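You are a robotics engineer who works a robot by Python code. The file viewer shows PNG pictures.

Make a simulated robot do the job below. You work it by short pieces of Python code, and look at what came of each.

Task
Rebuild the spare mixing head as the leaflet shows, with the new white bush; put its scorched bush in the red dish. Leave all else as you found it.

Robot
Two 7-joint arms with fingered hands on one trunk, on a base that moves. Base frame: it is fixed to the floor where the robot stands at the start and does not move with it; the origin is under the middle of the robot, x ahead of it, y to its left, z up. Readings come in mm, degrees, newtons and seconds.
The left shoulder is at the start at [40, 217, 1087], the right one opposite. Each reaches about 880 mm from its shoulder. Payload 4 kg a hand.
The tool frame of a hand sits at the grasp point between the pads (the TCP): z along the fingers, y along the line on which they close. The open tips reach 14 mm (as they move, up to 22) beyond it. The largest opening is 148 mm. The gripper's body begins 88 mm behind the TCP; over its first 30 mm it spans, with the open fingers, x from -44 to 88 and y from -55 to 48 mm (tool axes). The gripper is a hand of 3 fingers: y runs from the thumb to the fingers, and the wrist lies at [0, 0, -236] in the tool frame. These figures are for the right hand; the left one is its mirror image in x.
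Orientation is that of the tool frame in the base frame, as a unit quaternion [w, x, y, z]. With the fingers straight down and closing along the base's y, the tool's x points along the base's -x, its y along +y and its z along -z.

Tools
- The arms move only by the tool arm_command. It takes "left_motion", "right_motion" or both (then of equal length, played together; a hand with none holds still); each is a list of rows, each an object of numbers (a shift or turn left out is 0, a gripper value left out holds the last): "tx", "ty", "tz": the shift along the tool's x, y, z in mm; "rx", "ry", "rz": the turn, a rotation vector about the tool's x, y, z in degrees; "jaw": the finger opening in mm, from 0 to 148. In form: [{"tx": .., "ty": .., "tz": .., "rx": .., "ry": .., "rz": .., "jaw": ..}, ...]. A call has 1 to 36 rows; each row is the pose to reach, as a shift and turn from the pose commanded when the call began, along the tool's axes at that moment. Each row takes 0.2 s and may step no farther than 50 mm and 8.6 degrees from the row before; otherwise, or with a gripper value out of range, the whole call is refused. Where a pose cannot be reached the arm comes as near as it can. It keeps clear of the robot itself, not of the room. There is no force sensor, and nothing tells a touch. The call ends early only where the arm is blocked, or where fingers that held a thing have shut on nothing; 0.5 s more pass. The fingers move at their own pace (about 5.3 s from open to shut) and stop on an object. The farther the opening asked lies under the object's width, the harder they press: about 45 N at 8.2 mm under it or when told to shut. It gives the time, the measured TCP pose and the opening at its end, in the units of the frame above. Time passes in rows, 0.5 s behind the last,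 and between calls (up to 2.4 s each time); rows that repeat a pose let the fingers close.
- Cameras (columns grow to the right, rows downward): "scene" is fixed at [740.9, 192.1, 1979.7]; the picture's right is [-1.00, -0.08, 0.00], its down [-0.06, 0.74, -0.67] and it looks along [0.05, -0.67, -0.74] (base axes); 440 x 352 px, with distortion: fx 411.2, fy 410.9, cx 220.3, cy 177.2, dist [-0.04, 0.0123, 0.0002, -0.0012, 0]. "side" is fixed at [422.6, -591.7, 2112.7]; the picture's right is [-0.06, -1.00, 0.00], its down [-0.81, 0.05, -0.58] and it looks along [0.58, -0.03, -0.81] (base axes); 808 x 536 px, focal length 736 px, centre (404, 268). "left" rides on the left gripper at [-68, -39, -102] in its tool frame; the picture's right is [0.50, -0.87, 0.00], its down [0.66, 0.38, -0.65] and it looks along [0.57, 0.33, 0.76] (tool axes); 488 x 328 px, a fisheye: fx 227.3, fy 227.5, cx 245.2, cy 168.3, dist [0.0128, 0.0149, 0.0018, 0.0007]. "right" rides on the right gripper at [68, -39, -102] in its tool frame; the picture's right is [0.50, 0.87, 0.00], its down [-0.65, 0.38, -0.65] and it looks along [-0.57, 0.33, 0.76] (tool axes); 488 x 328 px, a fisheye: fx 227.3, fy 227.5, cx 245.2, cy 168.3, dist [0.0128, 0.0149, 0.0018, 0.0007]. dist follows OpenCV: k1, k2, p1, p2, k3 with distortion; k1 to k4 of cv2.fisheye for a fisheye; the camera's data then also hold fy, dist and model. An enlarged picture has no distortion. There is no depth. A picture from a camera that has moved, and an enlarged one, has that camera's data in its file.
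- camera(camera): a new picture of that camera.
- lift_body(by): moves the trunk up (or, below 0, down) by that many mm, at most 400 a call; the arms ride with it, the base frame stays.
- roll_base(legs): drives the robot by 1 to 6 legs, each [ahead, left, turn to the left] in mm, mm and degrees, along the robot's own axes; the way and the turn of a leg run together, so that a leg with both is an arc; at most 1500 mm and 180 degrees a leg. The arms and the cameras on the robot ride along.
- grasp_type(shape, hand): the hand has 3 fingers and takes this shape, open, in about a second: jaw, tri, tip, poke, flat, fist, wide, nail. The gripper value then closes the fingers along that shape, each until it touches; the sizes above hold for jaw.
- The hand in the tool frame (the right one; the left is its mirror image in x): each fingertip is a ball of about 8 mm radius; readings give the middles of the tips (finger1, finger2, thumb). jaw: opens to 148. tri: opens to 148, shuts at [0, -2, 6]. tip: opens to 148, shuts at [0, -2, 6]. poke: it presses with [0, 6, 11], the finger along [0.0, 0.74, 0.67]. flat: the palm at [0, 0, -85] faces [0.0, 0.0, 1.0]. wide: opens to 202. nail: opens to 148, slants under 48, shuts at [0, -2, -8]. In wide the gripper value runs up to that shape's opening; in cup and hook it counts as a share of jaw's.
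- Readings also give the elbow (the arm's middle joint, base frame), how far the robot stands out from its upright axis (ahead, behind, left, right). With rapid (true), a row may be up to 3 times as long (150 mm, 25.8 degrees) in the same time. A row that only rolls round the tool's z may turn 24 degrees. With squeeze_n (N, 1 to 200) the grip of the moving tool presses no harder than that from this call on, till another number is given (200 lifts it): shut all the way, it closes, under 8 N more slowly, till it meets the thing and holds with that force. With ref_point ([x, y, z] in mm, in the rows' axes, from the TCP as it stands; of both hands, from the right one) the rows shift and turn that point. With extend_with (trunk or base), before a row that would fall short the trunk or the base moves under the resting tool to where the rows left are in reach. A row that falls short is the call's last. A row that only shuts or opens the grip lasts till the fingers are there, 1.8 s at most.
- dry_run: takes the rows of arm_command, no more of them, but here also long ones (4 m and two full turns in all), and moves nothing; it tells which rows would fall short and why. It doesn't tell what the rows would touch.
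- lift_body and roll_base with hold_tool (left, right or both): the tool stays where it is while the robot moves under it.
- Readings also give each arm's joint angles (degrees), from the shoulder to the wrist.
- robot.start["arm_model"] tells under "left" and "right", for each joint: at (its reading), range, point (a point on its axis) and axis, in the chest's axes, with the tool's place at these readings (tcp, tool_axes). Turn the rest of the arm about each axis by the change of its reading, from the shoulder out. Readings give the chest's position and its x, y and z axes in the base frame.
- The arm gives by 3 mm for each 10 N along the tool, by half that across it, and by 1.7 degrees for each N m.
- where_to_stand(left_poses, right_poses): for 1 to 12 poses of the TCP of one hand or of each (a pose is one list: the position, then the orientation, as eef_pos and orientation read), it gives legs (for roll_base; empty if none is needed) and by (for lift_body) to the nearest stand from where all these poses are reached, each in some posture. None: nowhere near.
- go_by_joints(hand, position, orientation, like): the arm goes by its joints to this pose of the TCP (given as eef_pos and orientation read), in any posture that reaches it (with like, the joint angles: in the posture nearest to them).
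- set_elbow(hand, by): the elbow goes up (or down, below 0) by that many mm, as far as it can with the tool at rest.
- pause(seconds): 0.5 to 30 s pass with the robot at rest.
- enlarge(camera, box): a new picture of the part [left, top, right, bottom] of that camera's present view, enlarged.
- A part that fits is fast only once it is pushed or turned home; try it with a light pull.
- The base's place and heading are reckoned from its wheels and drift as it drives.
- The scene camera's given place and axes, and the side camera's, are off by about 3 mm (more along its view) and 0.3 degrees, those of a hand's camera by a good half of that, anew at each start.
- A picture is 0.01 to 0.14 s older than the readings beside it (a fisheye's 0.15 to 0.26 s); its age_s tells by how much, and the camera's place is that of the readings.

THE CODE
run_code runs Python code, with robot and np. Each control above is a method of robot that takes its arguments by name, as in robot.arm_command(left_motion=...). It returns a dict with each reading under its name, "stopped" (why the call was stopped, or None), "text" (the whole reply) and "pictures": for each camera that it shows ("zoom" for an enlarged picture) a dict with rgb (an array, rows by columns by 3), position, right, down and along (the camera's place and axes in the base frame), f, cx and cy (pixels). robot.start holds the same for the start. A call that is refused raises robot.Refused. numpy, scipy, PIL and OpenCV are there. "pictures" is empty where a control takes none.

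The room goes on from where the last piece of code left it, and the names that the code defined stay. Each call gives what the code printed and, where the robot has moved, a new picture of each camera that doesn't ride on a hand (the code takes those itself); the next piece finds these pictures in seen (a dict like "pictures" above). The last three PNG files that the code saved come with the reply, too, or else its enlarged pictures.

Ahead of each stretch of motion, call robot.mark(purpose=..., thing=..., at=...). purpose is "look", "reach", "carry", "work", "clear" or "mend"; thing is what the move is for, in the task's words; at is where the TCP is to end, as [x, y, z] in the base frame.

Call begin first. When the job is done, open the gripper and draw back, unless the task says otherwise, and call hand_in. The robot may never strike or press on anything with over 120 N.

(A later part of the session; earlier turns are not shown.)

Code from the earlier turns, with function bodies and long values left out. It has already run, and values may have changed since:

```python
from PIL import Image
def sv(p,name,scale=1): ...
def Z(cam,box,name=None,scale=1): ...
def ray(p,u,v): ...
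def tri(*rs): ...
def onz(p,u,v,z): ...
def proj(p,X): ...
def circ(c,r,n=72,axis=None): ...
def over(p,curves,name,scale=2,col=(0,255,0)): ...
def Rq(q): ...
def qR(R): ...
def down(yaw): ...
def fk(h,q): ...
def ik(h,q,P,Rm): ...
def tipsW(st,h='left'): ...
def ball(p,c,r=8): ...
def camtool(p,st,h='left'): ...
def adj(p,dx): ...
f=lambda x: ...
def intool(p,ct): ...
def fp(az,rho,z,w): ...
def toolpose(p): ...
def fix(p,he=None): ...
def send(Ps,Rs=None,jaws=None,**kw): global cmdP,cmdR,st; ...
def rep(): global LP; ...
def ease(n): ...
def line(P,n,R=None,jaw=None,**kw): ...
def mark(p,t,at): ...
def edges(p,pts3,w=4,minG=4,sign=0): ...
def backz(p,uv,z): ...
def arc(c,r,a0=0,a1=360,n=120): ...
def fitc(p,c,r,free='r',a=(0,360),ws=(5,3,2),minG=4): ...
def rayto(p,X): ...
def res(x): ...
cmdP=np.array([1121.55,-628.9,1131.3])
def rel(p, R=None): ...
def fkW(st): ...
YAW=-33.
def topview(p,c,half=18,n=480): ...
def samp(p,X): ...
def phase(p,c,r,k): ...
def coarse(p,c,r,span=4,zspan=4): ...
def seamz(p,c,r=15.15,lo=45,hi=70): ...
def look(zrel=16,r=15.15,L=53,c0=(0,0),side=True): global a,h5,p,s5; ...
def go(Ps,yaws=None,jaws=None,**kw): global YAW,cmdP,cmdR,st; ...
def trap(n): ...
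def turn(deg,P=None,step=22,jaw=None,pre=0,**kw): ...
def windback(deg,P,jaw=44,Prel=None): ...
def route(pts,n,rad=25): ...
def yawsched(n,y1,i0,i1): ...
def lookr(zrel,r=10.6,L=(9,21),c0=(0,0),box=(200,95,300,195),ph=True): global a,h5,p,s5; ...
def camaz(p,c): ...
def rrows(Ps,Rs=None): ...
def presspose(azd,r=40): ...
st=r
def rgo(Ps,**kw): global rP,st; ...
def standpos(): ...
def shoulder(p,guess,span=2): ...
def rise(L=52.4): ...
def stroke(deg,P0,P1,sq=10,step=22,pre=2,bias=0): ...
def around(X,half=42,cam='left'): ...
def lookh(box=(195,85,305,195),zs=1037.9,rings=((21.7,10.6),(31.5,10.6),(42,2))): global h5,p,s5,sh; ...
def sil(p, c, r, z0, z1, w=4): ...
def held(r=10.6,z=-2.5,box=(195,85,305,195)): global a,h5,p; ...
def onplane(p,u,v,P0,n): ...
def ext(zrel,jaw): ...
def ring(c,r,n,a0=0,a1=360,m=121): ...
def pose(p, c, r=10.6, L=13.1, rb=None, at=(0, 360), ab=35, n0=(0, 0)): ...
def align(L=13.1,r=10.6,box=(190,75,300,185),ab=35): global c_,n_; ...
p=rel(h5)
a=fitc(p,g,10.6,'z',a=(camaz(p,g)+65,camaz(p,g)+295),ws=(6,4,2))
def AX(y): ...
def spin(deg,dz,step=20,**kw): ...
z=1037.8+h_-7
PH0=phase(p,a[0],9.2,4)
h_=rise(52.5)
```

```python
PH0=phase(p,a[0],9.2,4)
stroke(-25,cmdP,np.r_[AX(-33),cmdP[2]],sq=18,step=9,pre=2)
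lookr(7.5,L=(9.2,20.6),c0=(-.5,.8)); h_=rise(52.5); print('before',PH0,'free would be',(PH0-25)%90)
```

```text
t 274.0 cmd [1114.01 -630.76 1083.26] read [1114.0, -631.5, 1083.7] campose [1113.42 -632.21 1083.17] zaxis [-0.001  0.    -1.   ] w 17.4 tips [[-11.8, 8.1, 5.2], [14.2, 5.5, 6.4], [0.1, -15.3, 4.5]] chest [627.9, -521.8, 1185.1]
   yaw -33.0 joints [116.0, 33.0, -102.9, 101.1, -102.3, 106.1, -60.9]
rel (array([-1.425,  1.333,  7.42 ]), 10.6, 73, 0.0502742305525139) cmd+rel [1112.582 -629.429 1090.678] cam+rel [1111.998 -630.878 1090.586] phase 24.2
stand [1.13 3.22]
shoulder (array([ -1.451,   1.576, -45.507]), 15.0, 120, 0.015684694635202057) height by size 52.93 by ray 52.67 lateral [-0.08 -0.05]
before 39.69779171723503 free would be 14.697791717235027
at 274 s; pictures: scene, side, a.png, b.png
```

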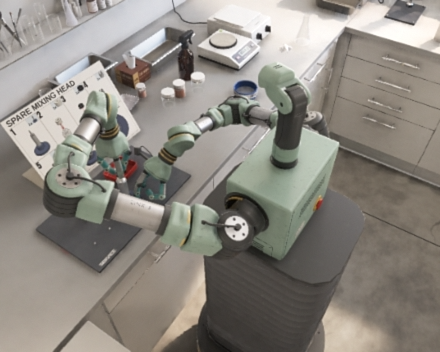

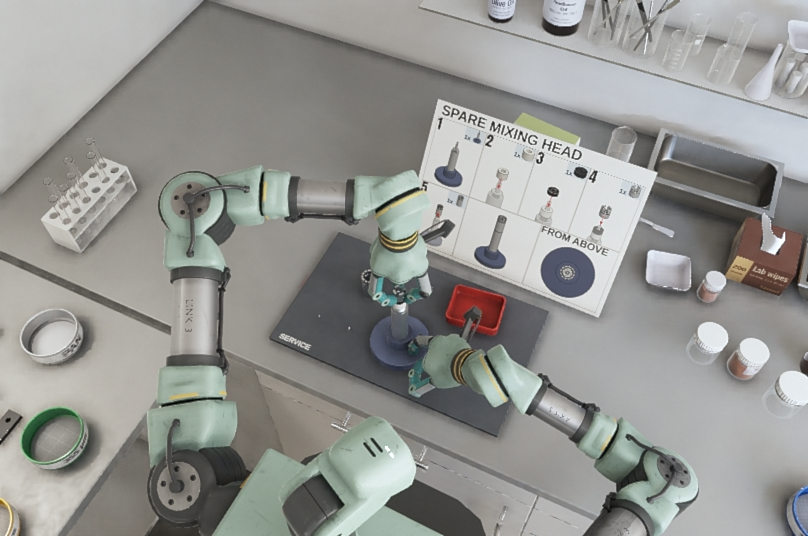

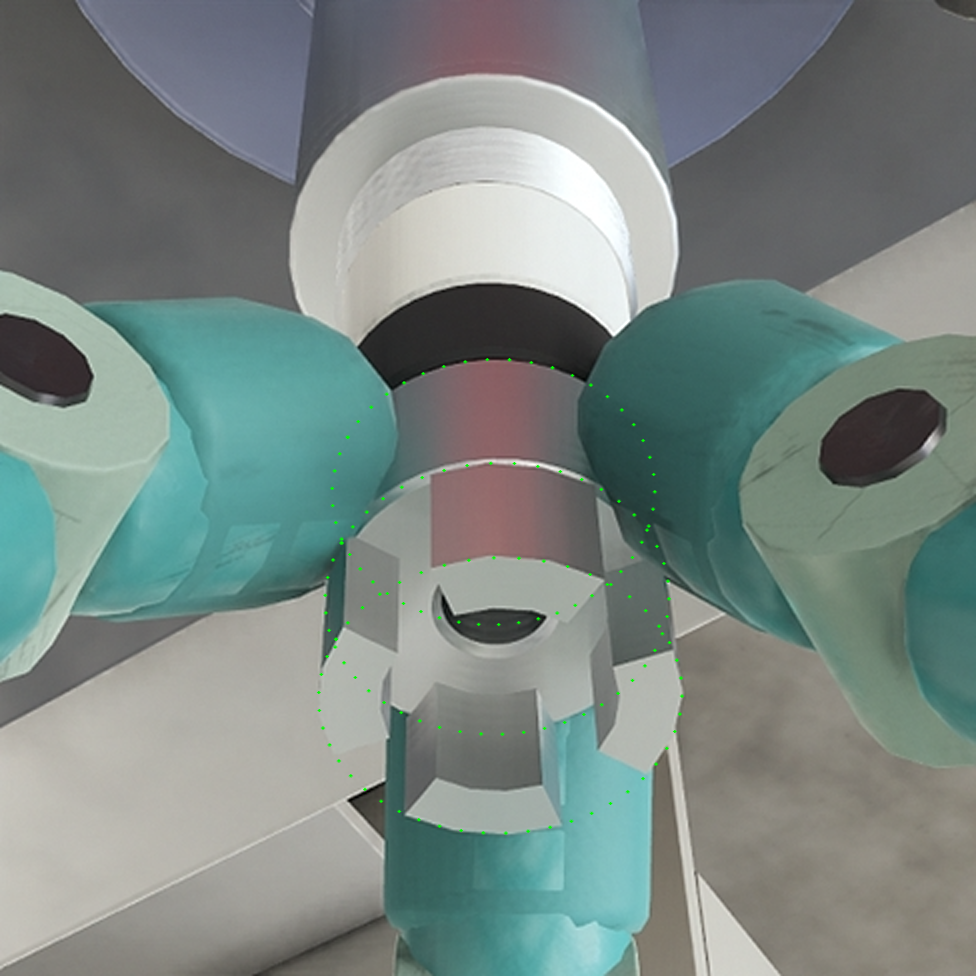

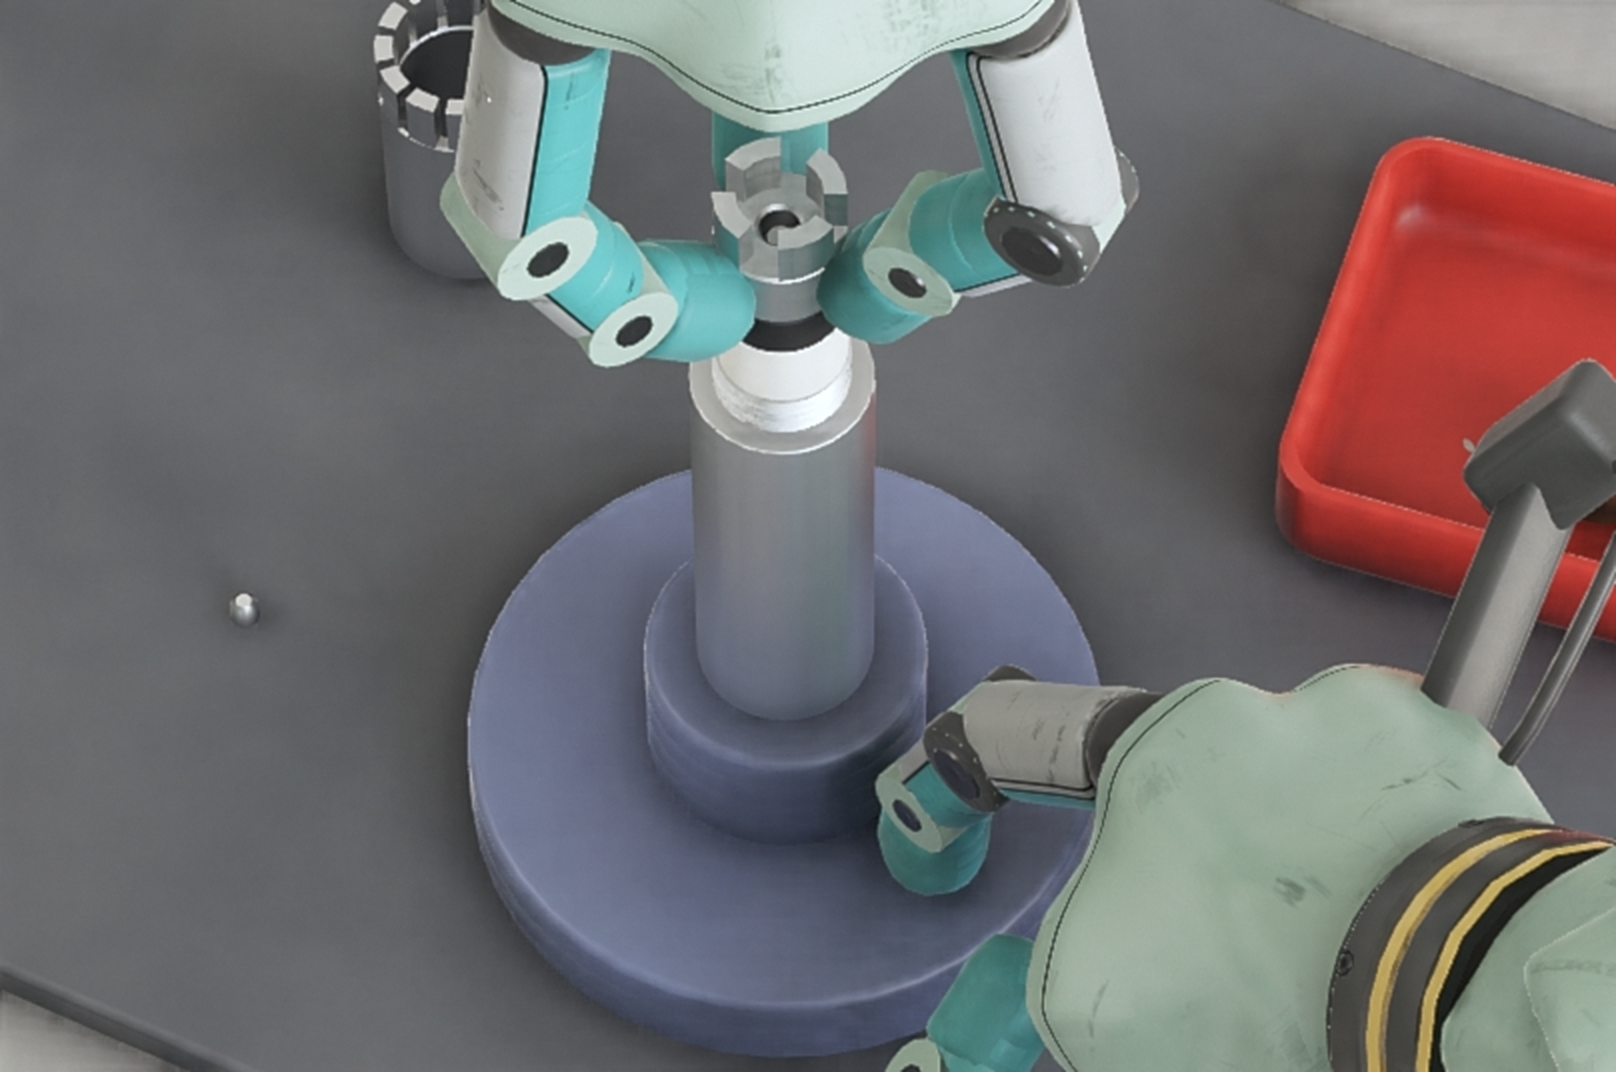

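```python
PH0=phase(p,a[0],9.2,4)
R0=Z('right',[130,20,330,200]); 
stroke(-22,cmdP,np.r_[cmdP[:2]+[0,0.2],cmdP[2]],sq=24,step=8,pre=1)
lookr(7.5,L=(9.2,20.6),c0=(-.5,1.2)); h_=rise(52.5); print('before',PH0,'free would be',(PH0-22)%90)
R1=Z('right',[130,20,330,200]); Image.fromarray(np.hstack([R0['rgb'],R1['rgb']])).resize((1600,720)).save('c.png')
```

```text
t 275.6 cmd [1114.01 -630.56 1083.26] read [1112.6, -628.8, 1083.3] campose [1112.93 -629.68 1083.44] zaxis [-0.002  0.002 -1.   ] w 17.5 tips [[-11.7, 11.1, 5.1], [13.2, 3.0, 5.3], [0.1, -15.3, 4.5]] chest [628.1, -521.3, 1185.1]
   yaw -55.0 joints [116.8, 33.0, -104.1, 101.4, -101.1, 105.0, -82.3]
rel (array([ 0.979, -0.115,  7.546]), 10.6, 80, 0.04209506125574247) cmd+rel [1114.987 -630.676 1090.804] cam+rel [1113.91  -629.798 1090.986] phase 20.3
stand [1.67 3.15]
shoulder (array([  1.013,   0.094, -45.478]), 15.0, 120, 0.016273077590613916) height by size 53.02 by ray 52.78 lateral [-0.06 -0.01]
before 24.15785044402542 free would be 2.1578504440254207
at 276 s; pictures: scene, side, a.png, b.png, c.png
```

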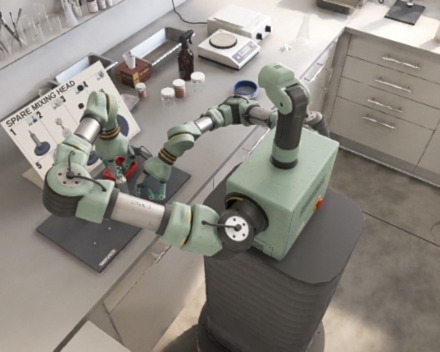

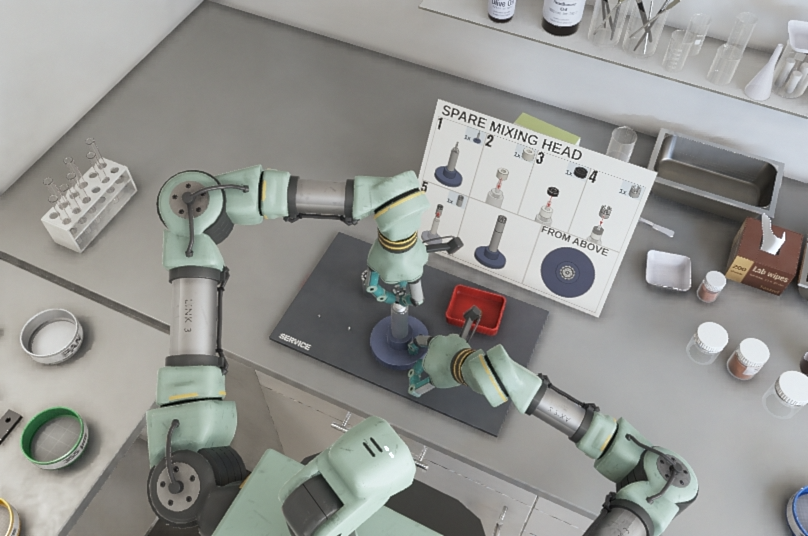

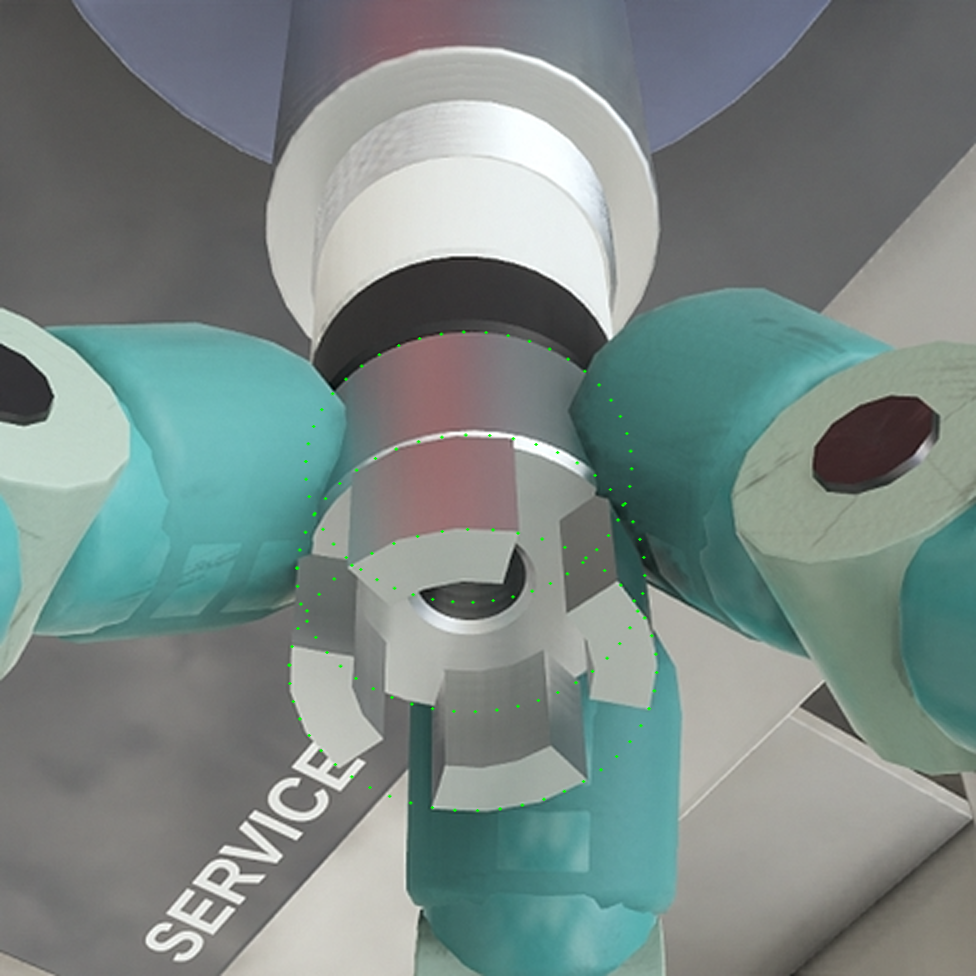

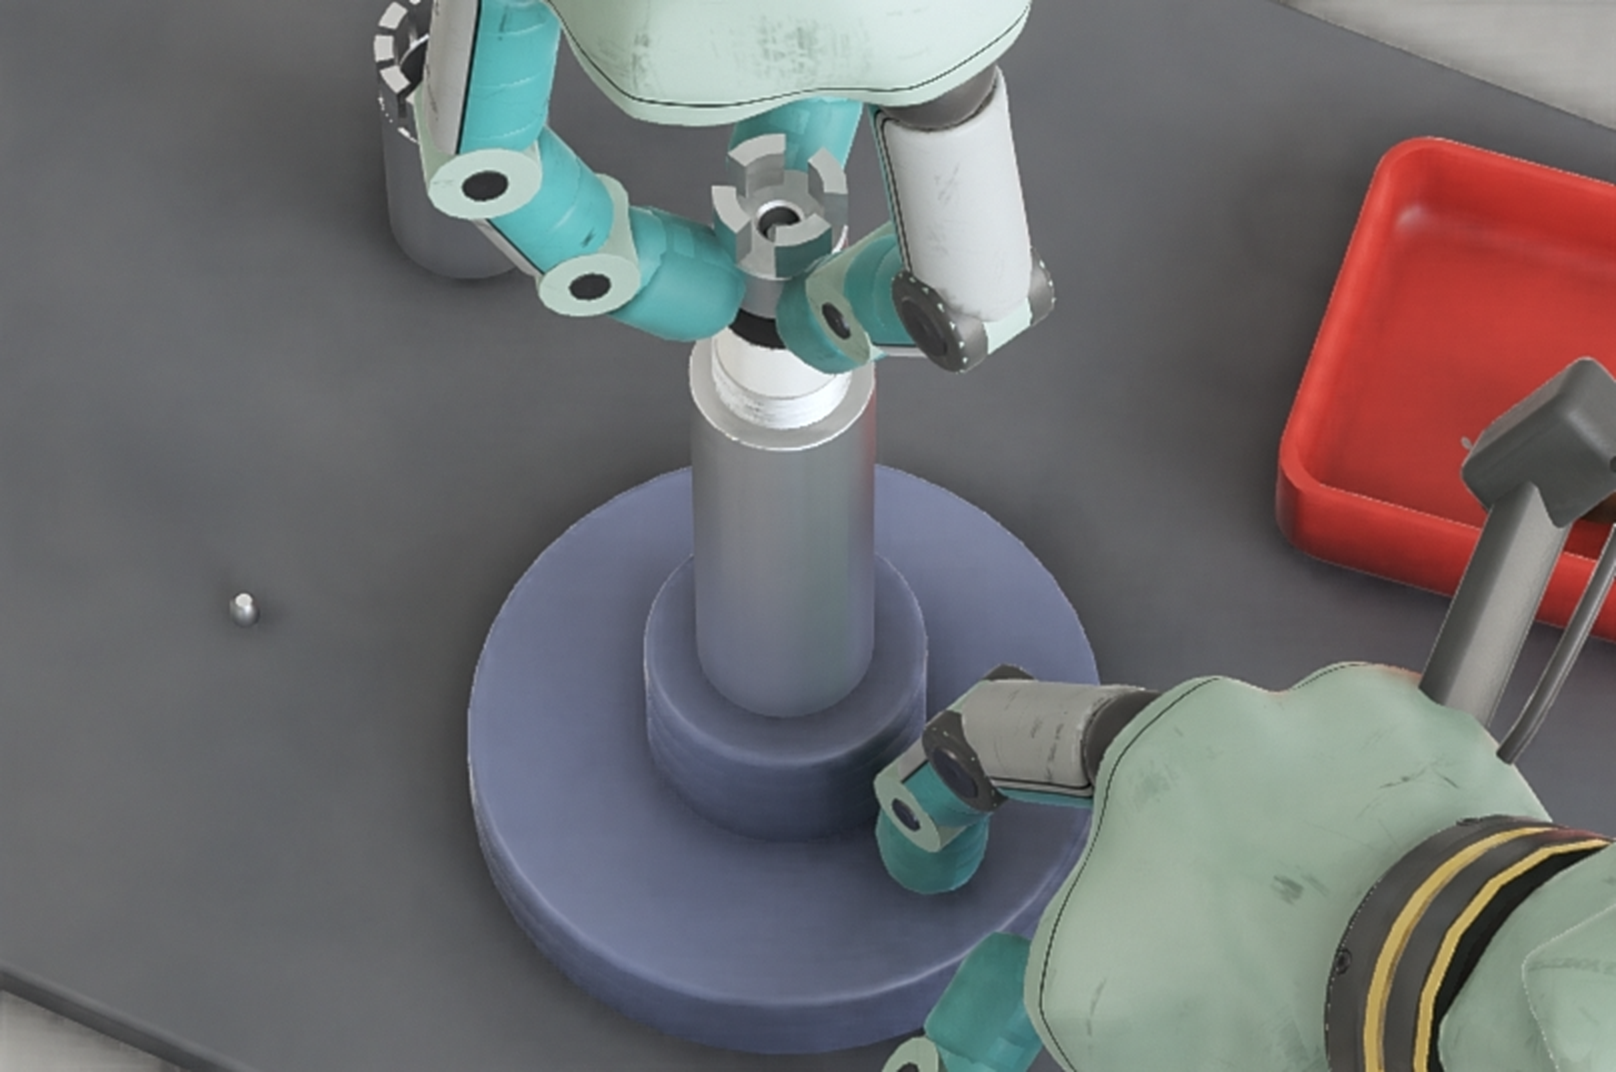

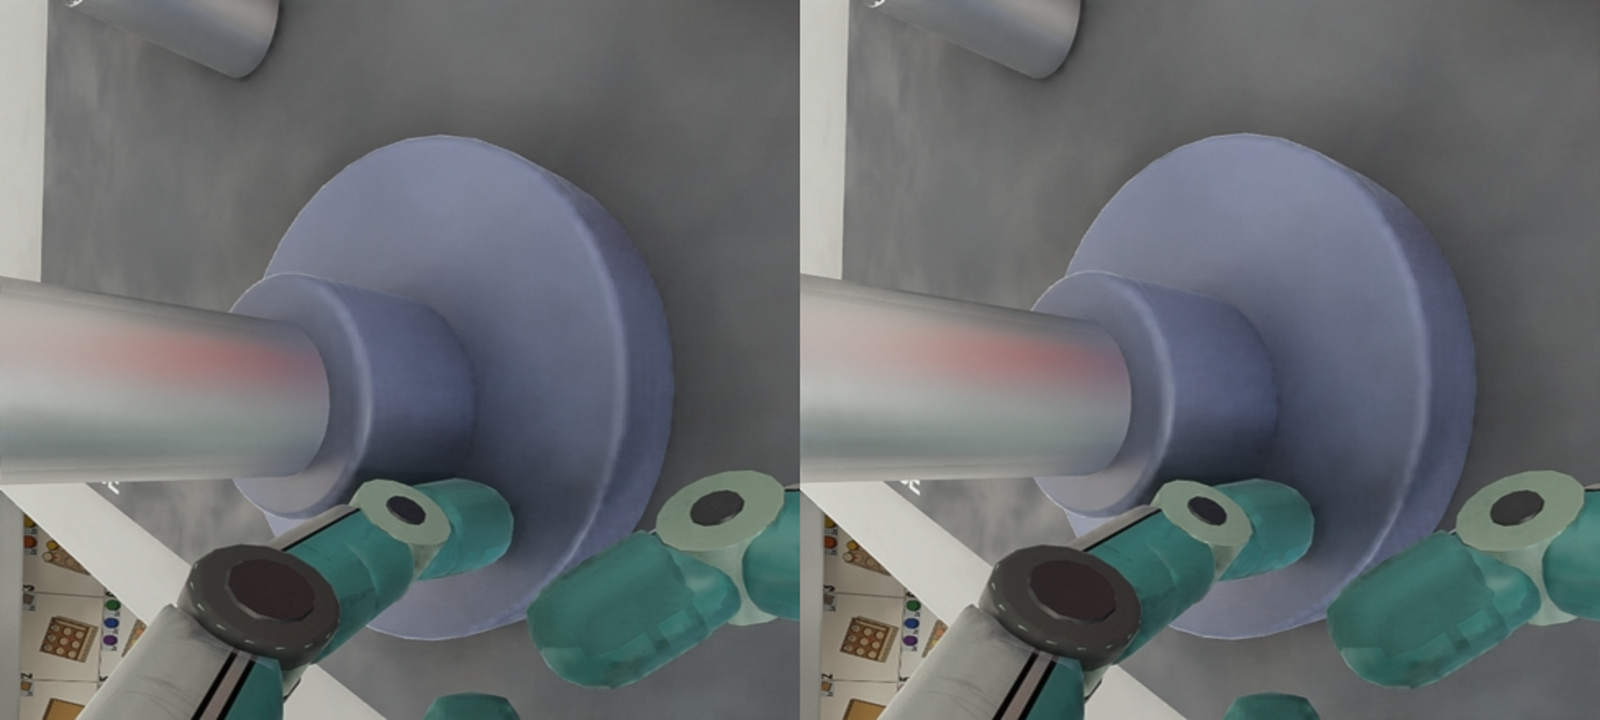

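```python
PH0=phase(p,a[0],9.2,4)
P=cmdP.copy()
go([P,P,P+[0,0,1],P+[0,0,2]],[YAW-5,YAW-11,YAW-11,YAW-11])
lookr(7,L=(9.2,20.6),c0=(1,0)); h_=rise(52.5); print('before',PH0,'free would be',(PH0-11)%90)
```

```text
t 277.1 cmd [1114.01 -630.56 1085.26] read [1110.7, -626.9, 1086.5] campose [1109.85 -626.74 1087.19] zaxis [-0.003  0.006 -1.   ] w 0.0 tips [[-6.8, -18.1, -0.5], [-1.8, 13.3, 4.1], [0.1, 6.3, -1.1]] chest [626.6, -518.0, 1184.7]
   yaw -66.0 joints [117.6, 32.7, -104.7, 101.3, -100.4, 105.1, -94.0]
rel (array([0.806, 0.984, 5.725]), 10.6, 46, 0.12368466613753348) cmd+rel [1114.814 -629.578 1090.983] cam+rel [1110.655 -625.759 1092.912] phase 19.1
stand [4.15 2.85]
shoulder (array([  2.863,  -2.178, -46.806]), 15.0, 14, 0.11225837998378552) height by size 52.53 by ray 56.06 lateral [-2.28  0.17]
before 20.322756081444606 free would be 9.322756081444606
at 277 s; pictures: scene, side, a.png, b.png
```

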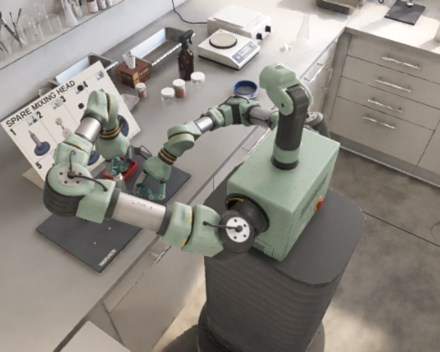

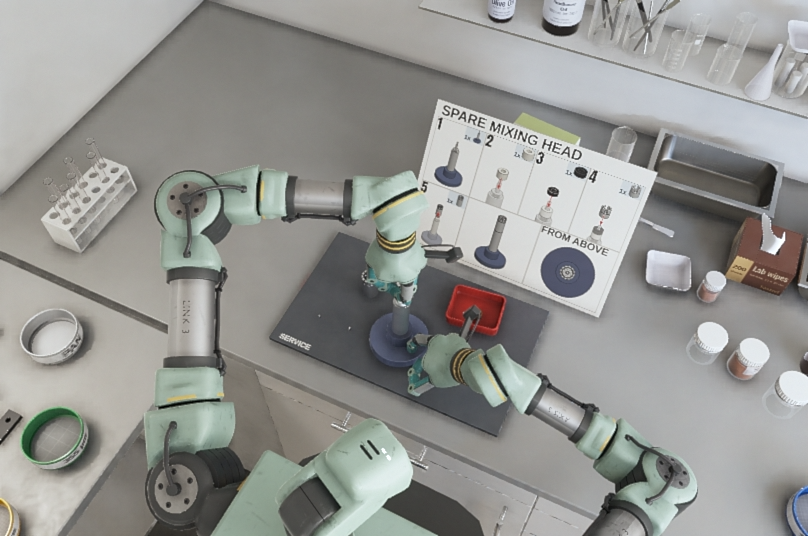

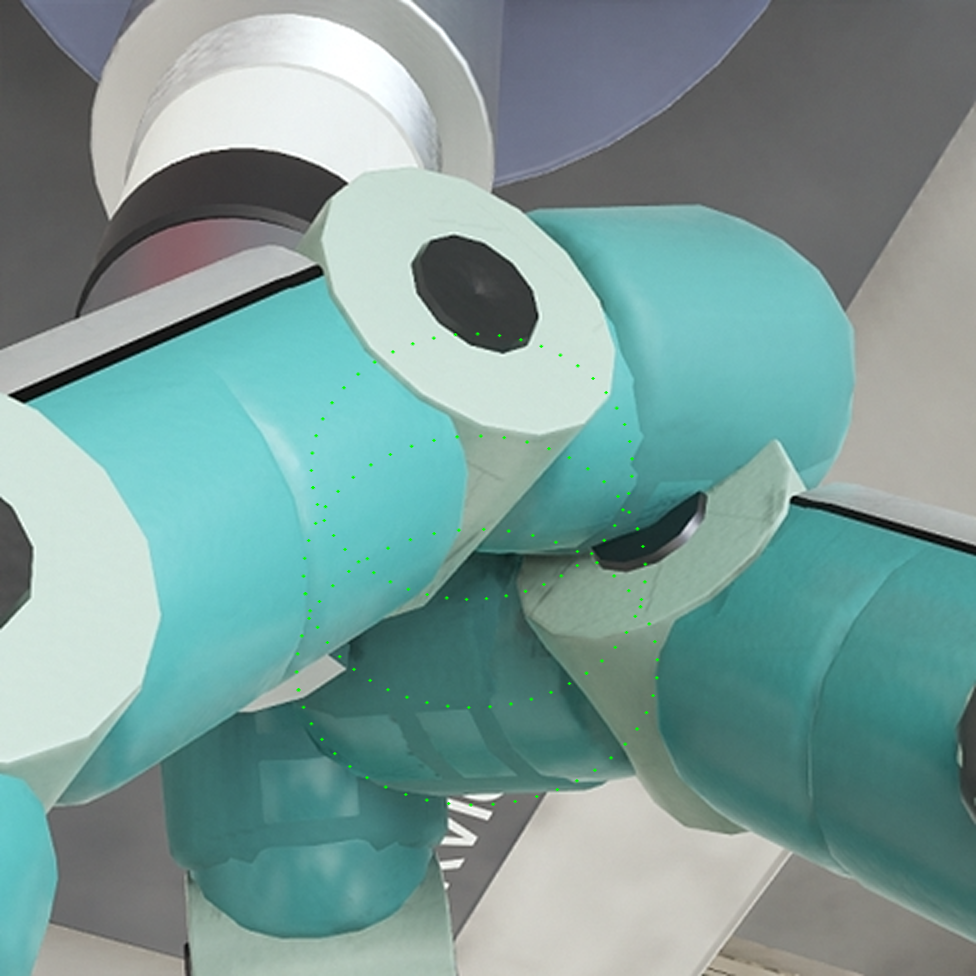

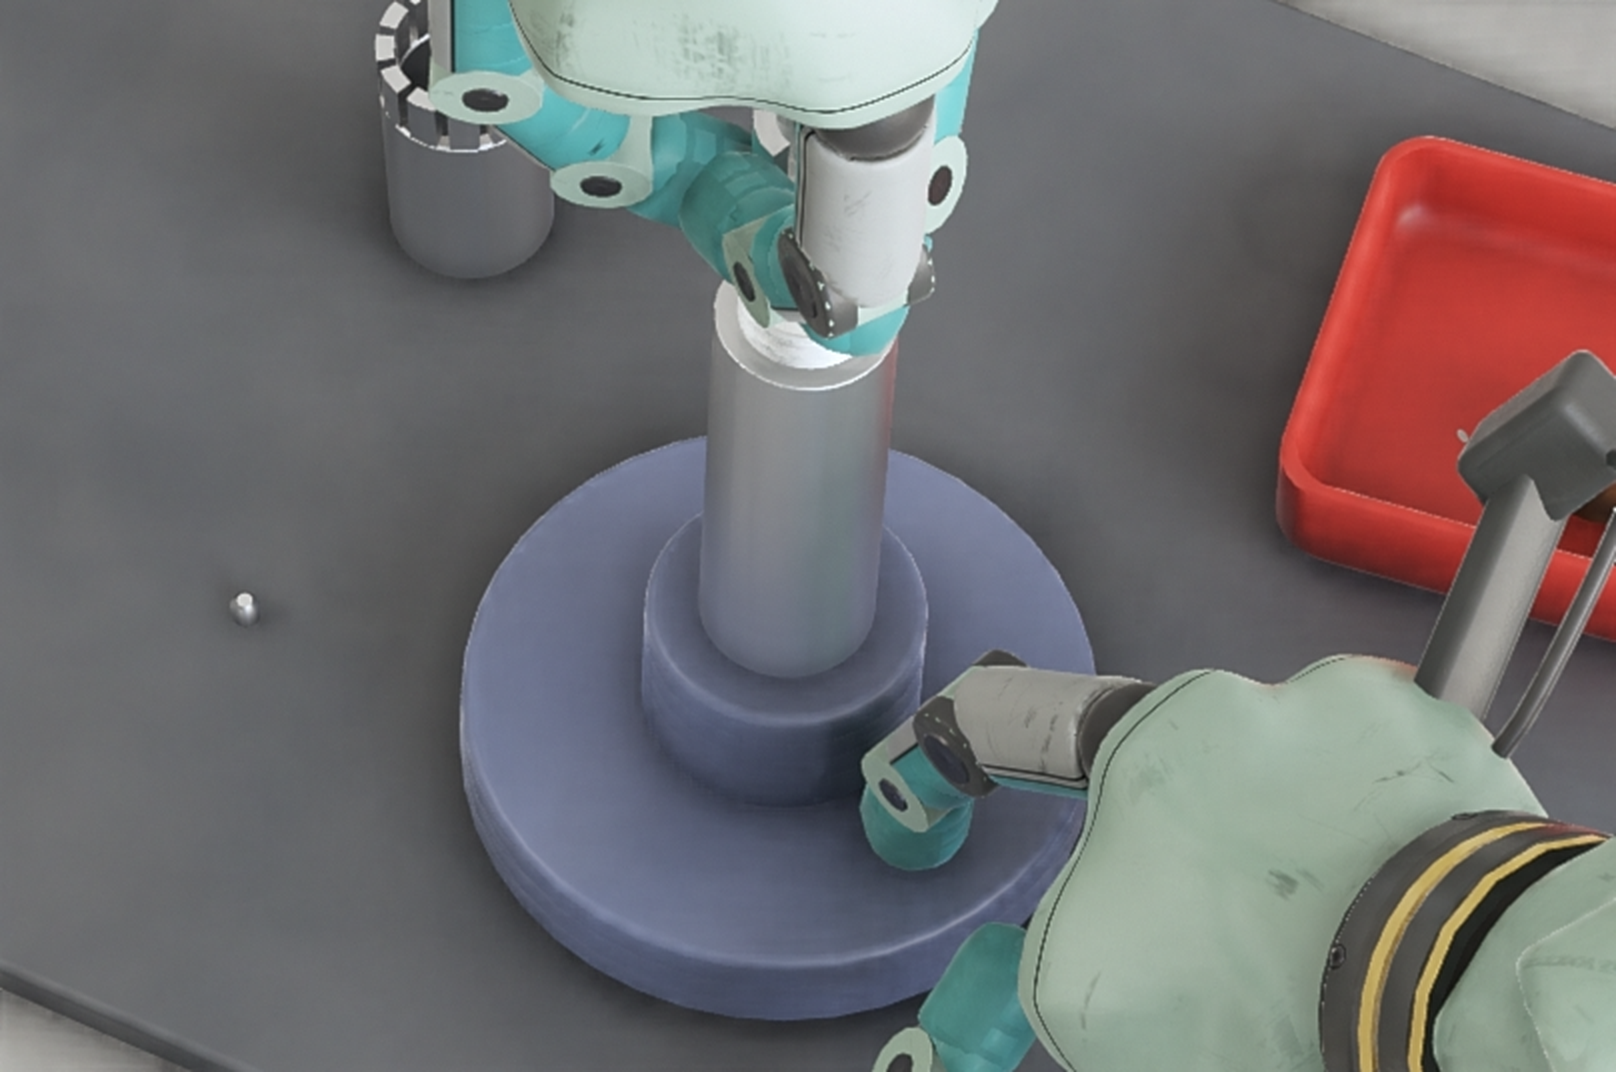

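```python
rc=robot.camera(camera='right')['pictures']['right']; RC0=rc
P=cmdP.copy()
mark('mend','mixing head',P)
go([P,P],jaws=[40,40],squeeze_n=10)
h5=Z('left',[180,75,320,215]); p=rel(h5); sv(h5,'a.png',2)
s5=Z('side',[335,272,469,372],'b.png',2); print(standpos())
rc=robot.camera(camera='right')['pictures']['right']; Image.fromarray(np.hstack([RC0['rgb'],rc['rgb']])).resize((1756,590)).save('c.png')
print(st['right_eef_pos'])
```

```text
t 278.8 cmd [1114.01 -630.56 1085.26] read [1115.1, -630.2, 1086.0] campose [1113.37 -630.88 1084.83] zaxis [ 0.001  0.    -1.   ] w 39.9 tips [[-23.9, 14.3, 5.9], [24.1, 14.6, 6.3], [-0.3, -27.7, 5.8]] chest [630.0, -520.3, 1184.9]
   yaw -66.0 joints [117.4, 32.7, -104.6, 101.2, -100.6, 104.6, -93.8]
[3.57 2.29]
[1082.7, -658.4, 938.9]
at 279 s; pictures: scene, side, a.png, b.png, c.png
```

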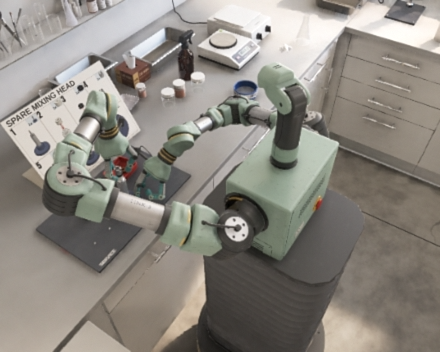

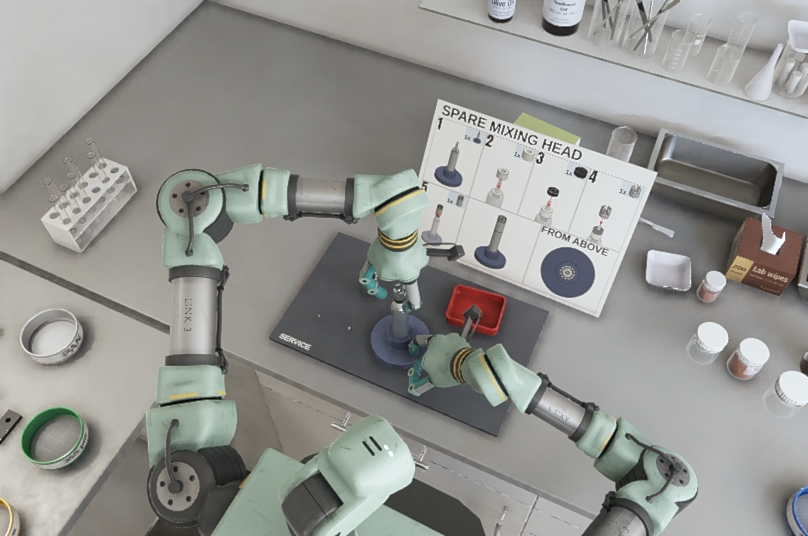

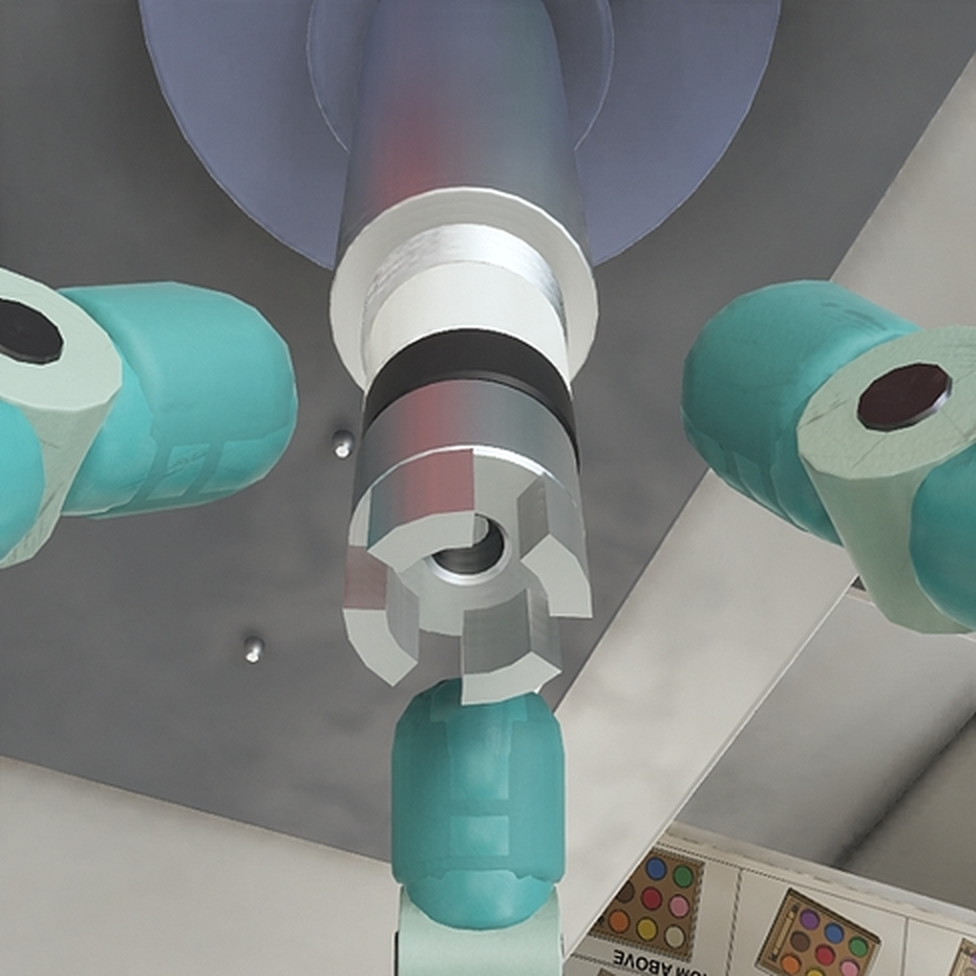

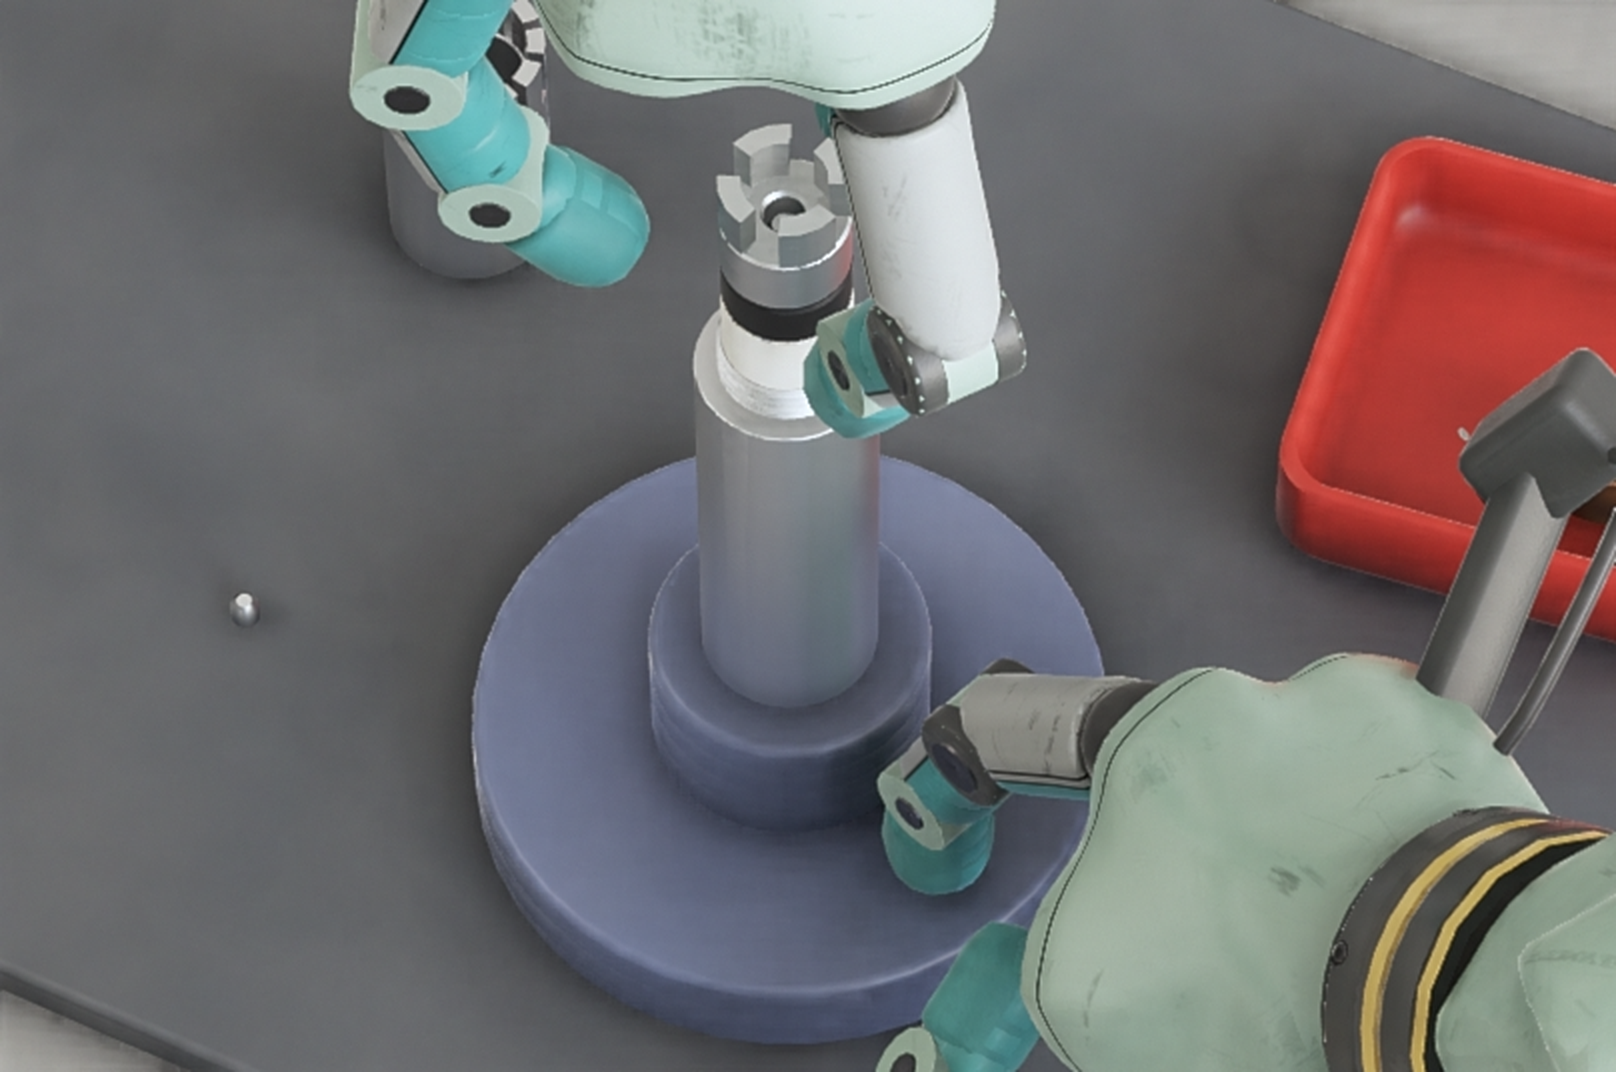

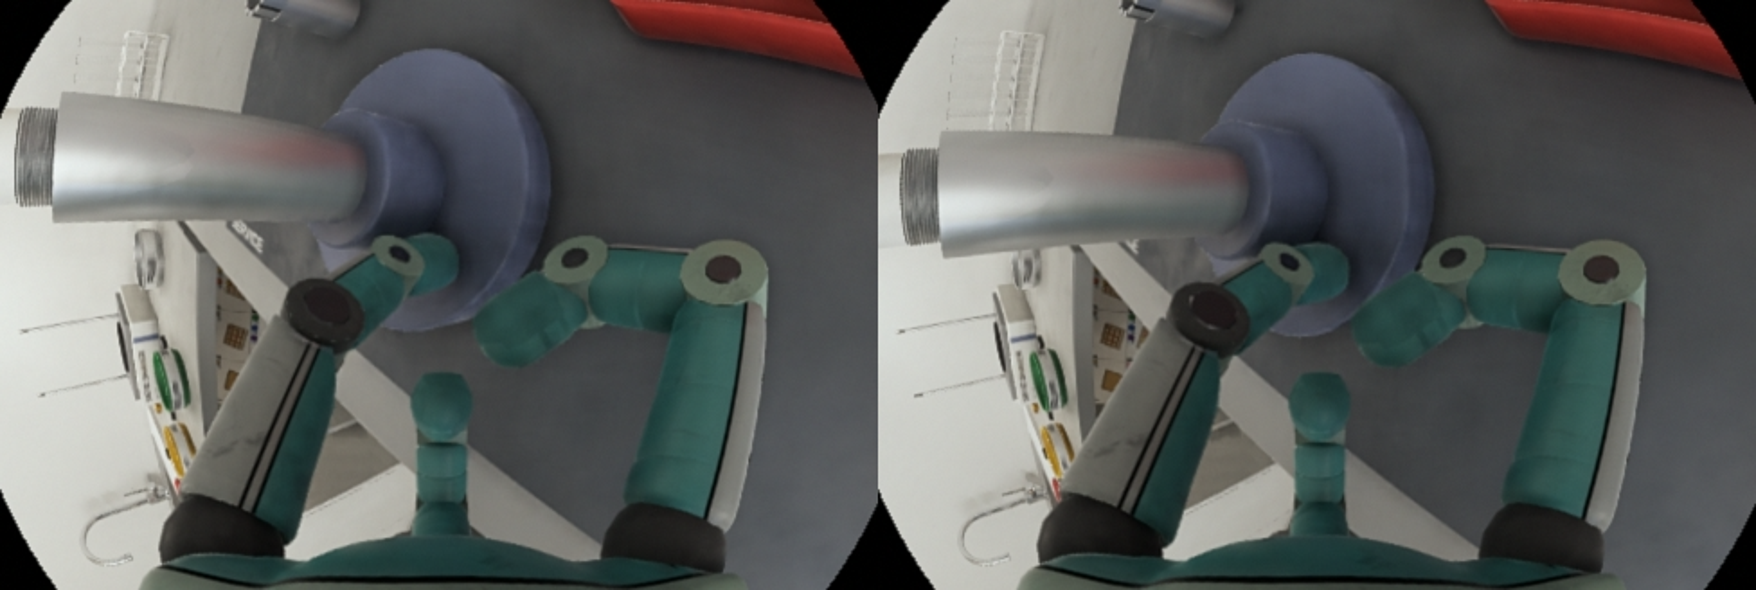

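```python
lookr(5.5,L=(9.2,20.6),c0=(2,0)); h_=rise(52.5)
Z('left',[215,95,275,155],'c.png',2)
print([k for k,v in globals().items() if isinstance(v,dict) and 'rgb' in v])
```

```text
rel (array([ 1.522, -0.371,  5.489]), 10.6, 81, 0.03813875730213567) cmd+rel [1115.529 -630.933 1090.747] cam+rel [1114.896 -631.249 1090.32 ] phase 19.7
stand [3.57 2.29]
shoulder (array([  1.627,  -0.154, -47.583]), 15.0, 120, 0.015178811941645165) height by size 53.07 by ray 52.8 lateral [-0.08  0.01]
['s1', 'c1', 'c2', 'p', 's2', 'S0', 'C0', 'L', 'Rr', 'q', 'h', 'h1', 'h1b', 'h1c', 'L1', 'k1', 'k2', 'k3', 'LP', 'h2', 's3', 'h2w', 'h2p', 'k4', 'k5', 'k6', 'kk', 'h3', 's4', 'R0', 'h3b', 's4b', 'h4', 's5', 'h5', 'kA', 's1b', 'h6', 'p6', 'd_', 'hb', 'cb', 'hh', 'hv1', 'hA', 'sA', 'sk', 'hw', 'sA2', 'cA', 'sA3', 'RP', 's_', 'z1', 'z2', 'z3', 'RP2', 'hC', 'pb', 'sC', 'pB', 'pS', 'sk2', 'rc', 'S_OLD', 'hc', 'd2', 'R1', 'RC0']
at 279 s; pictures: a.png, b.png, c.png
```

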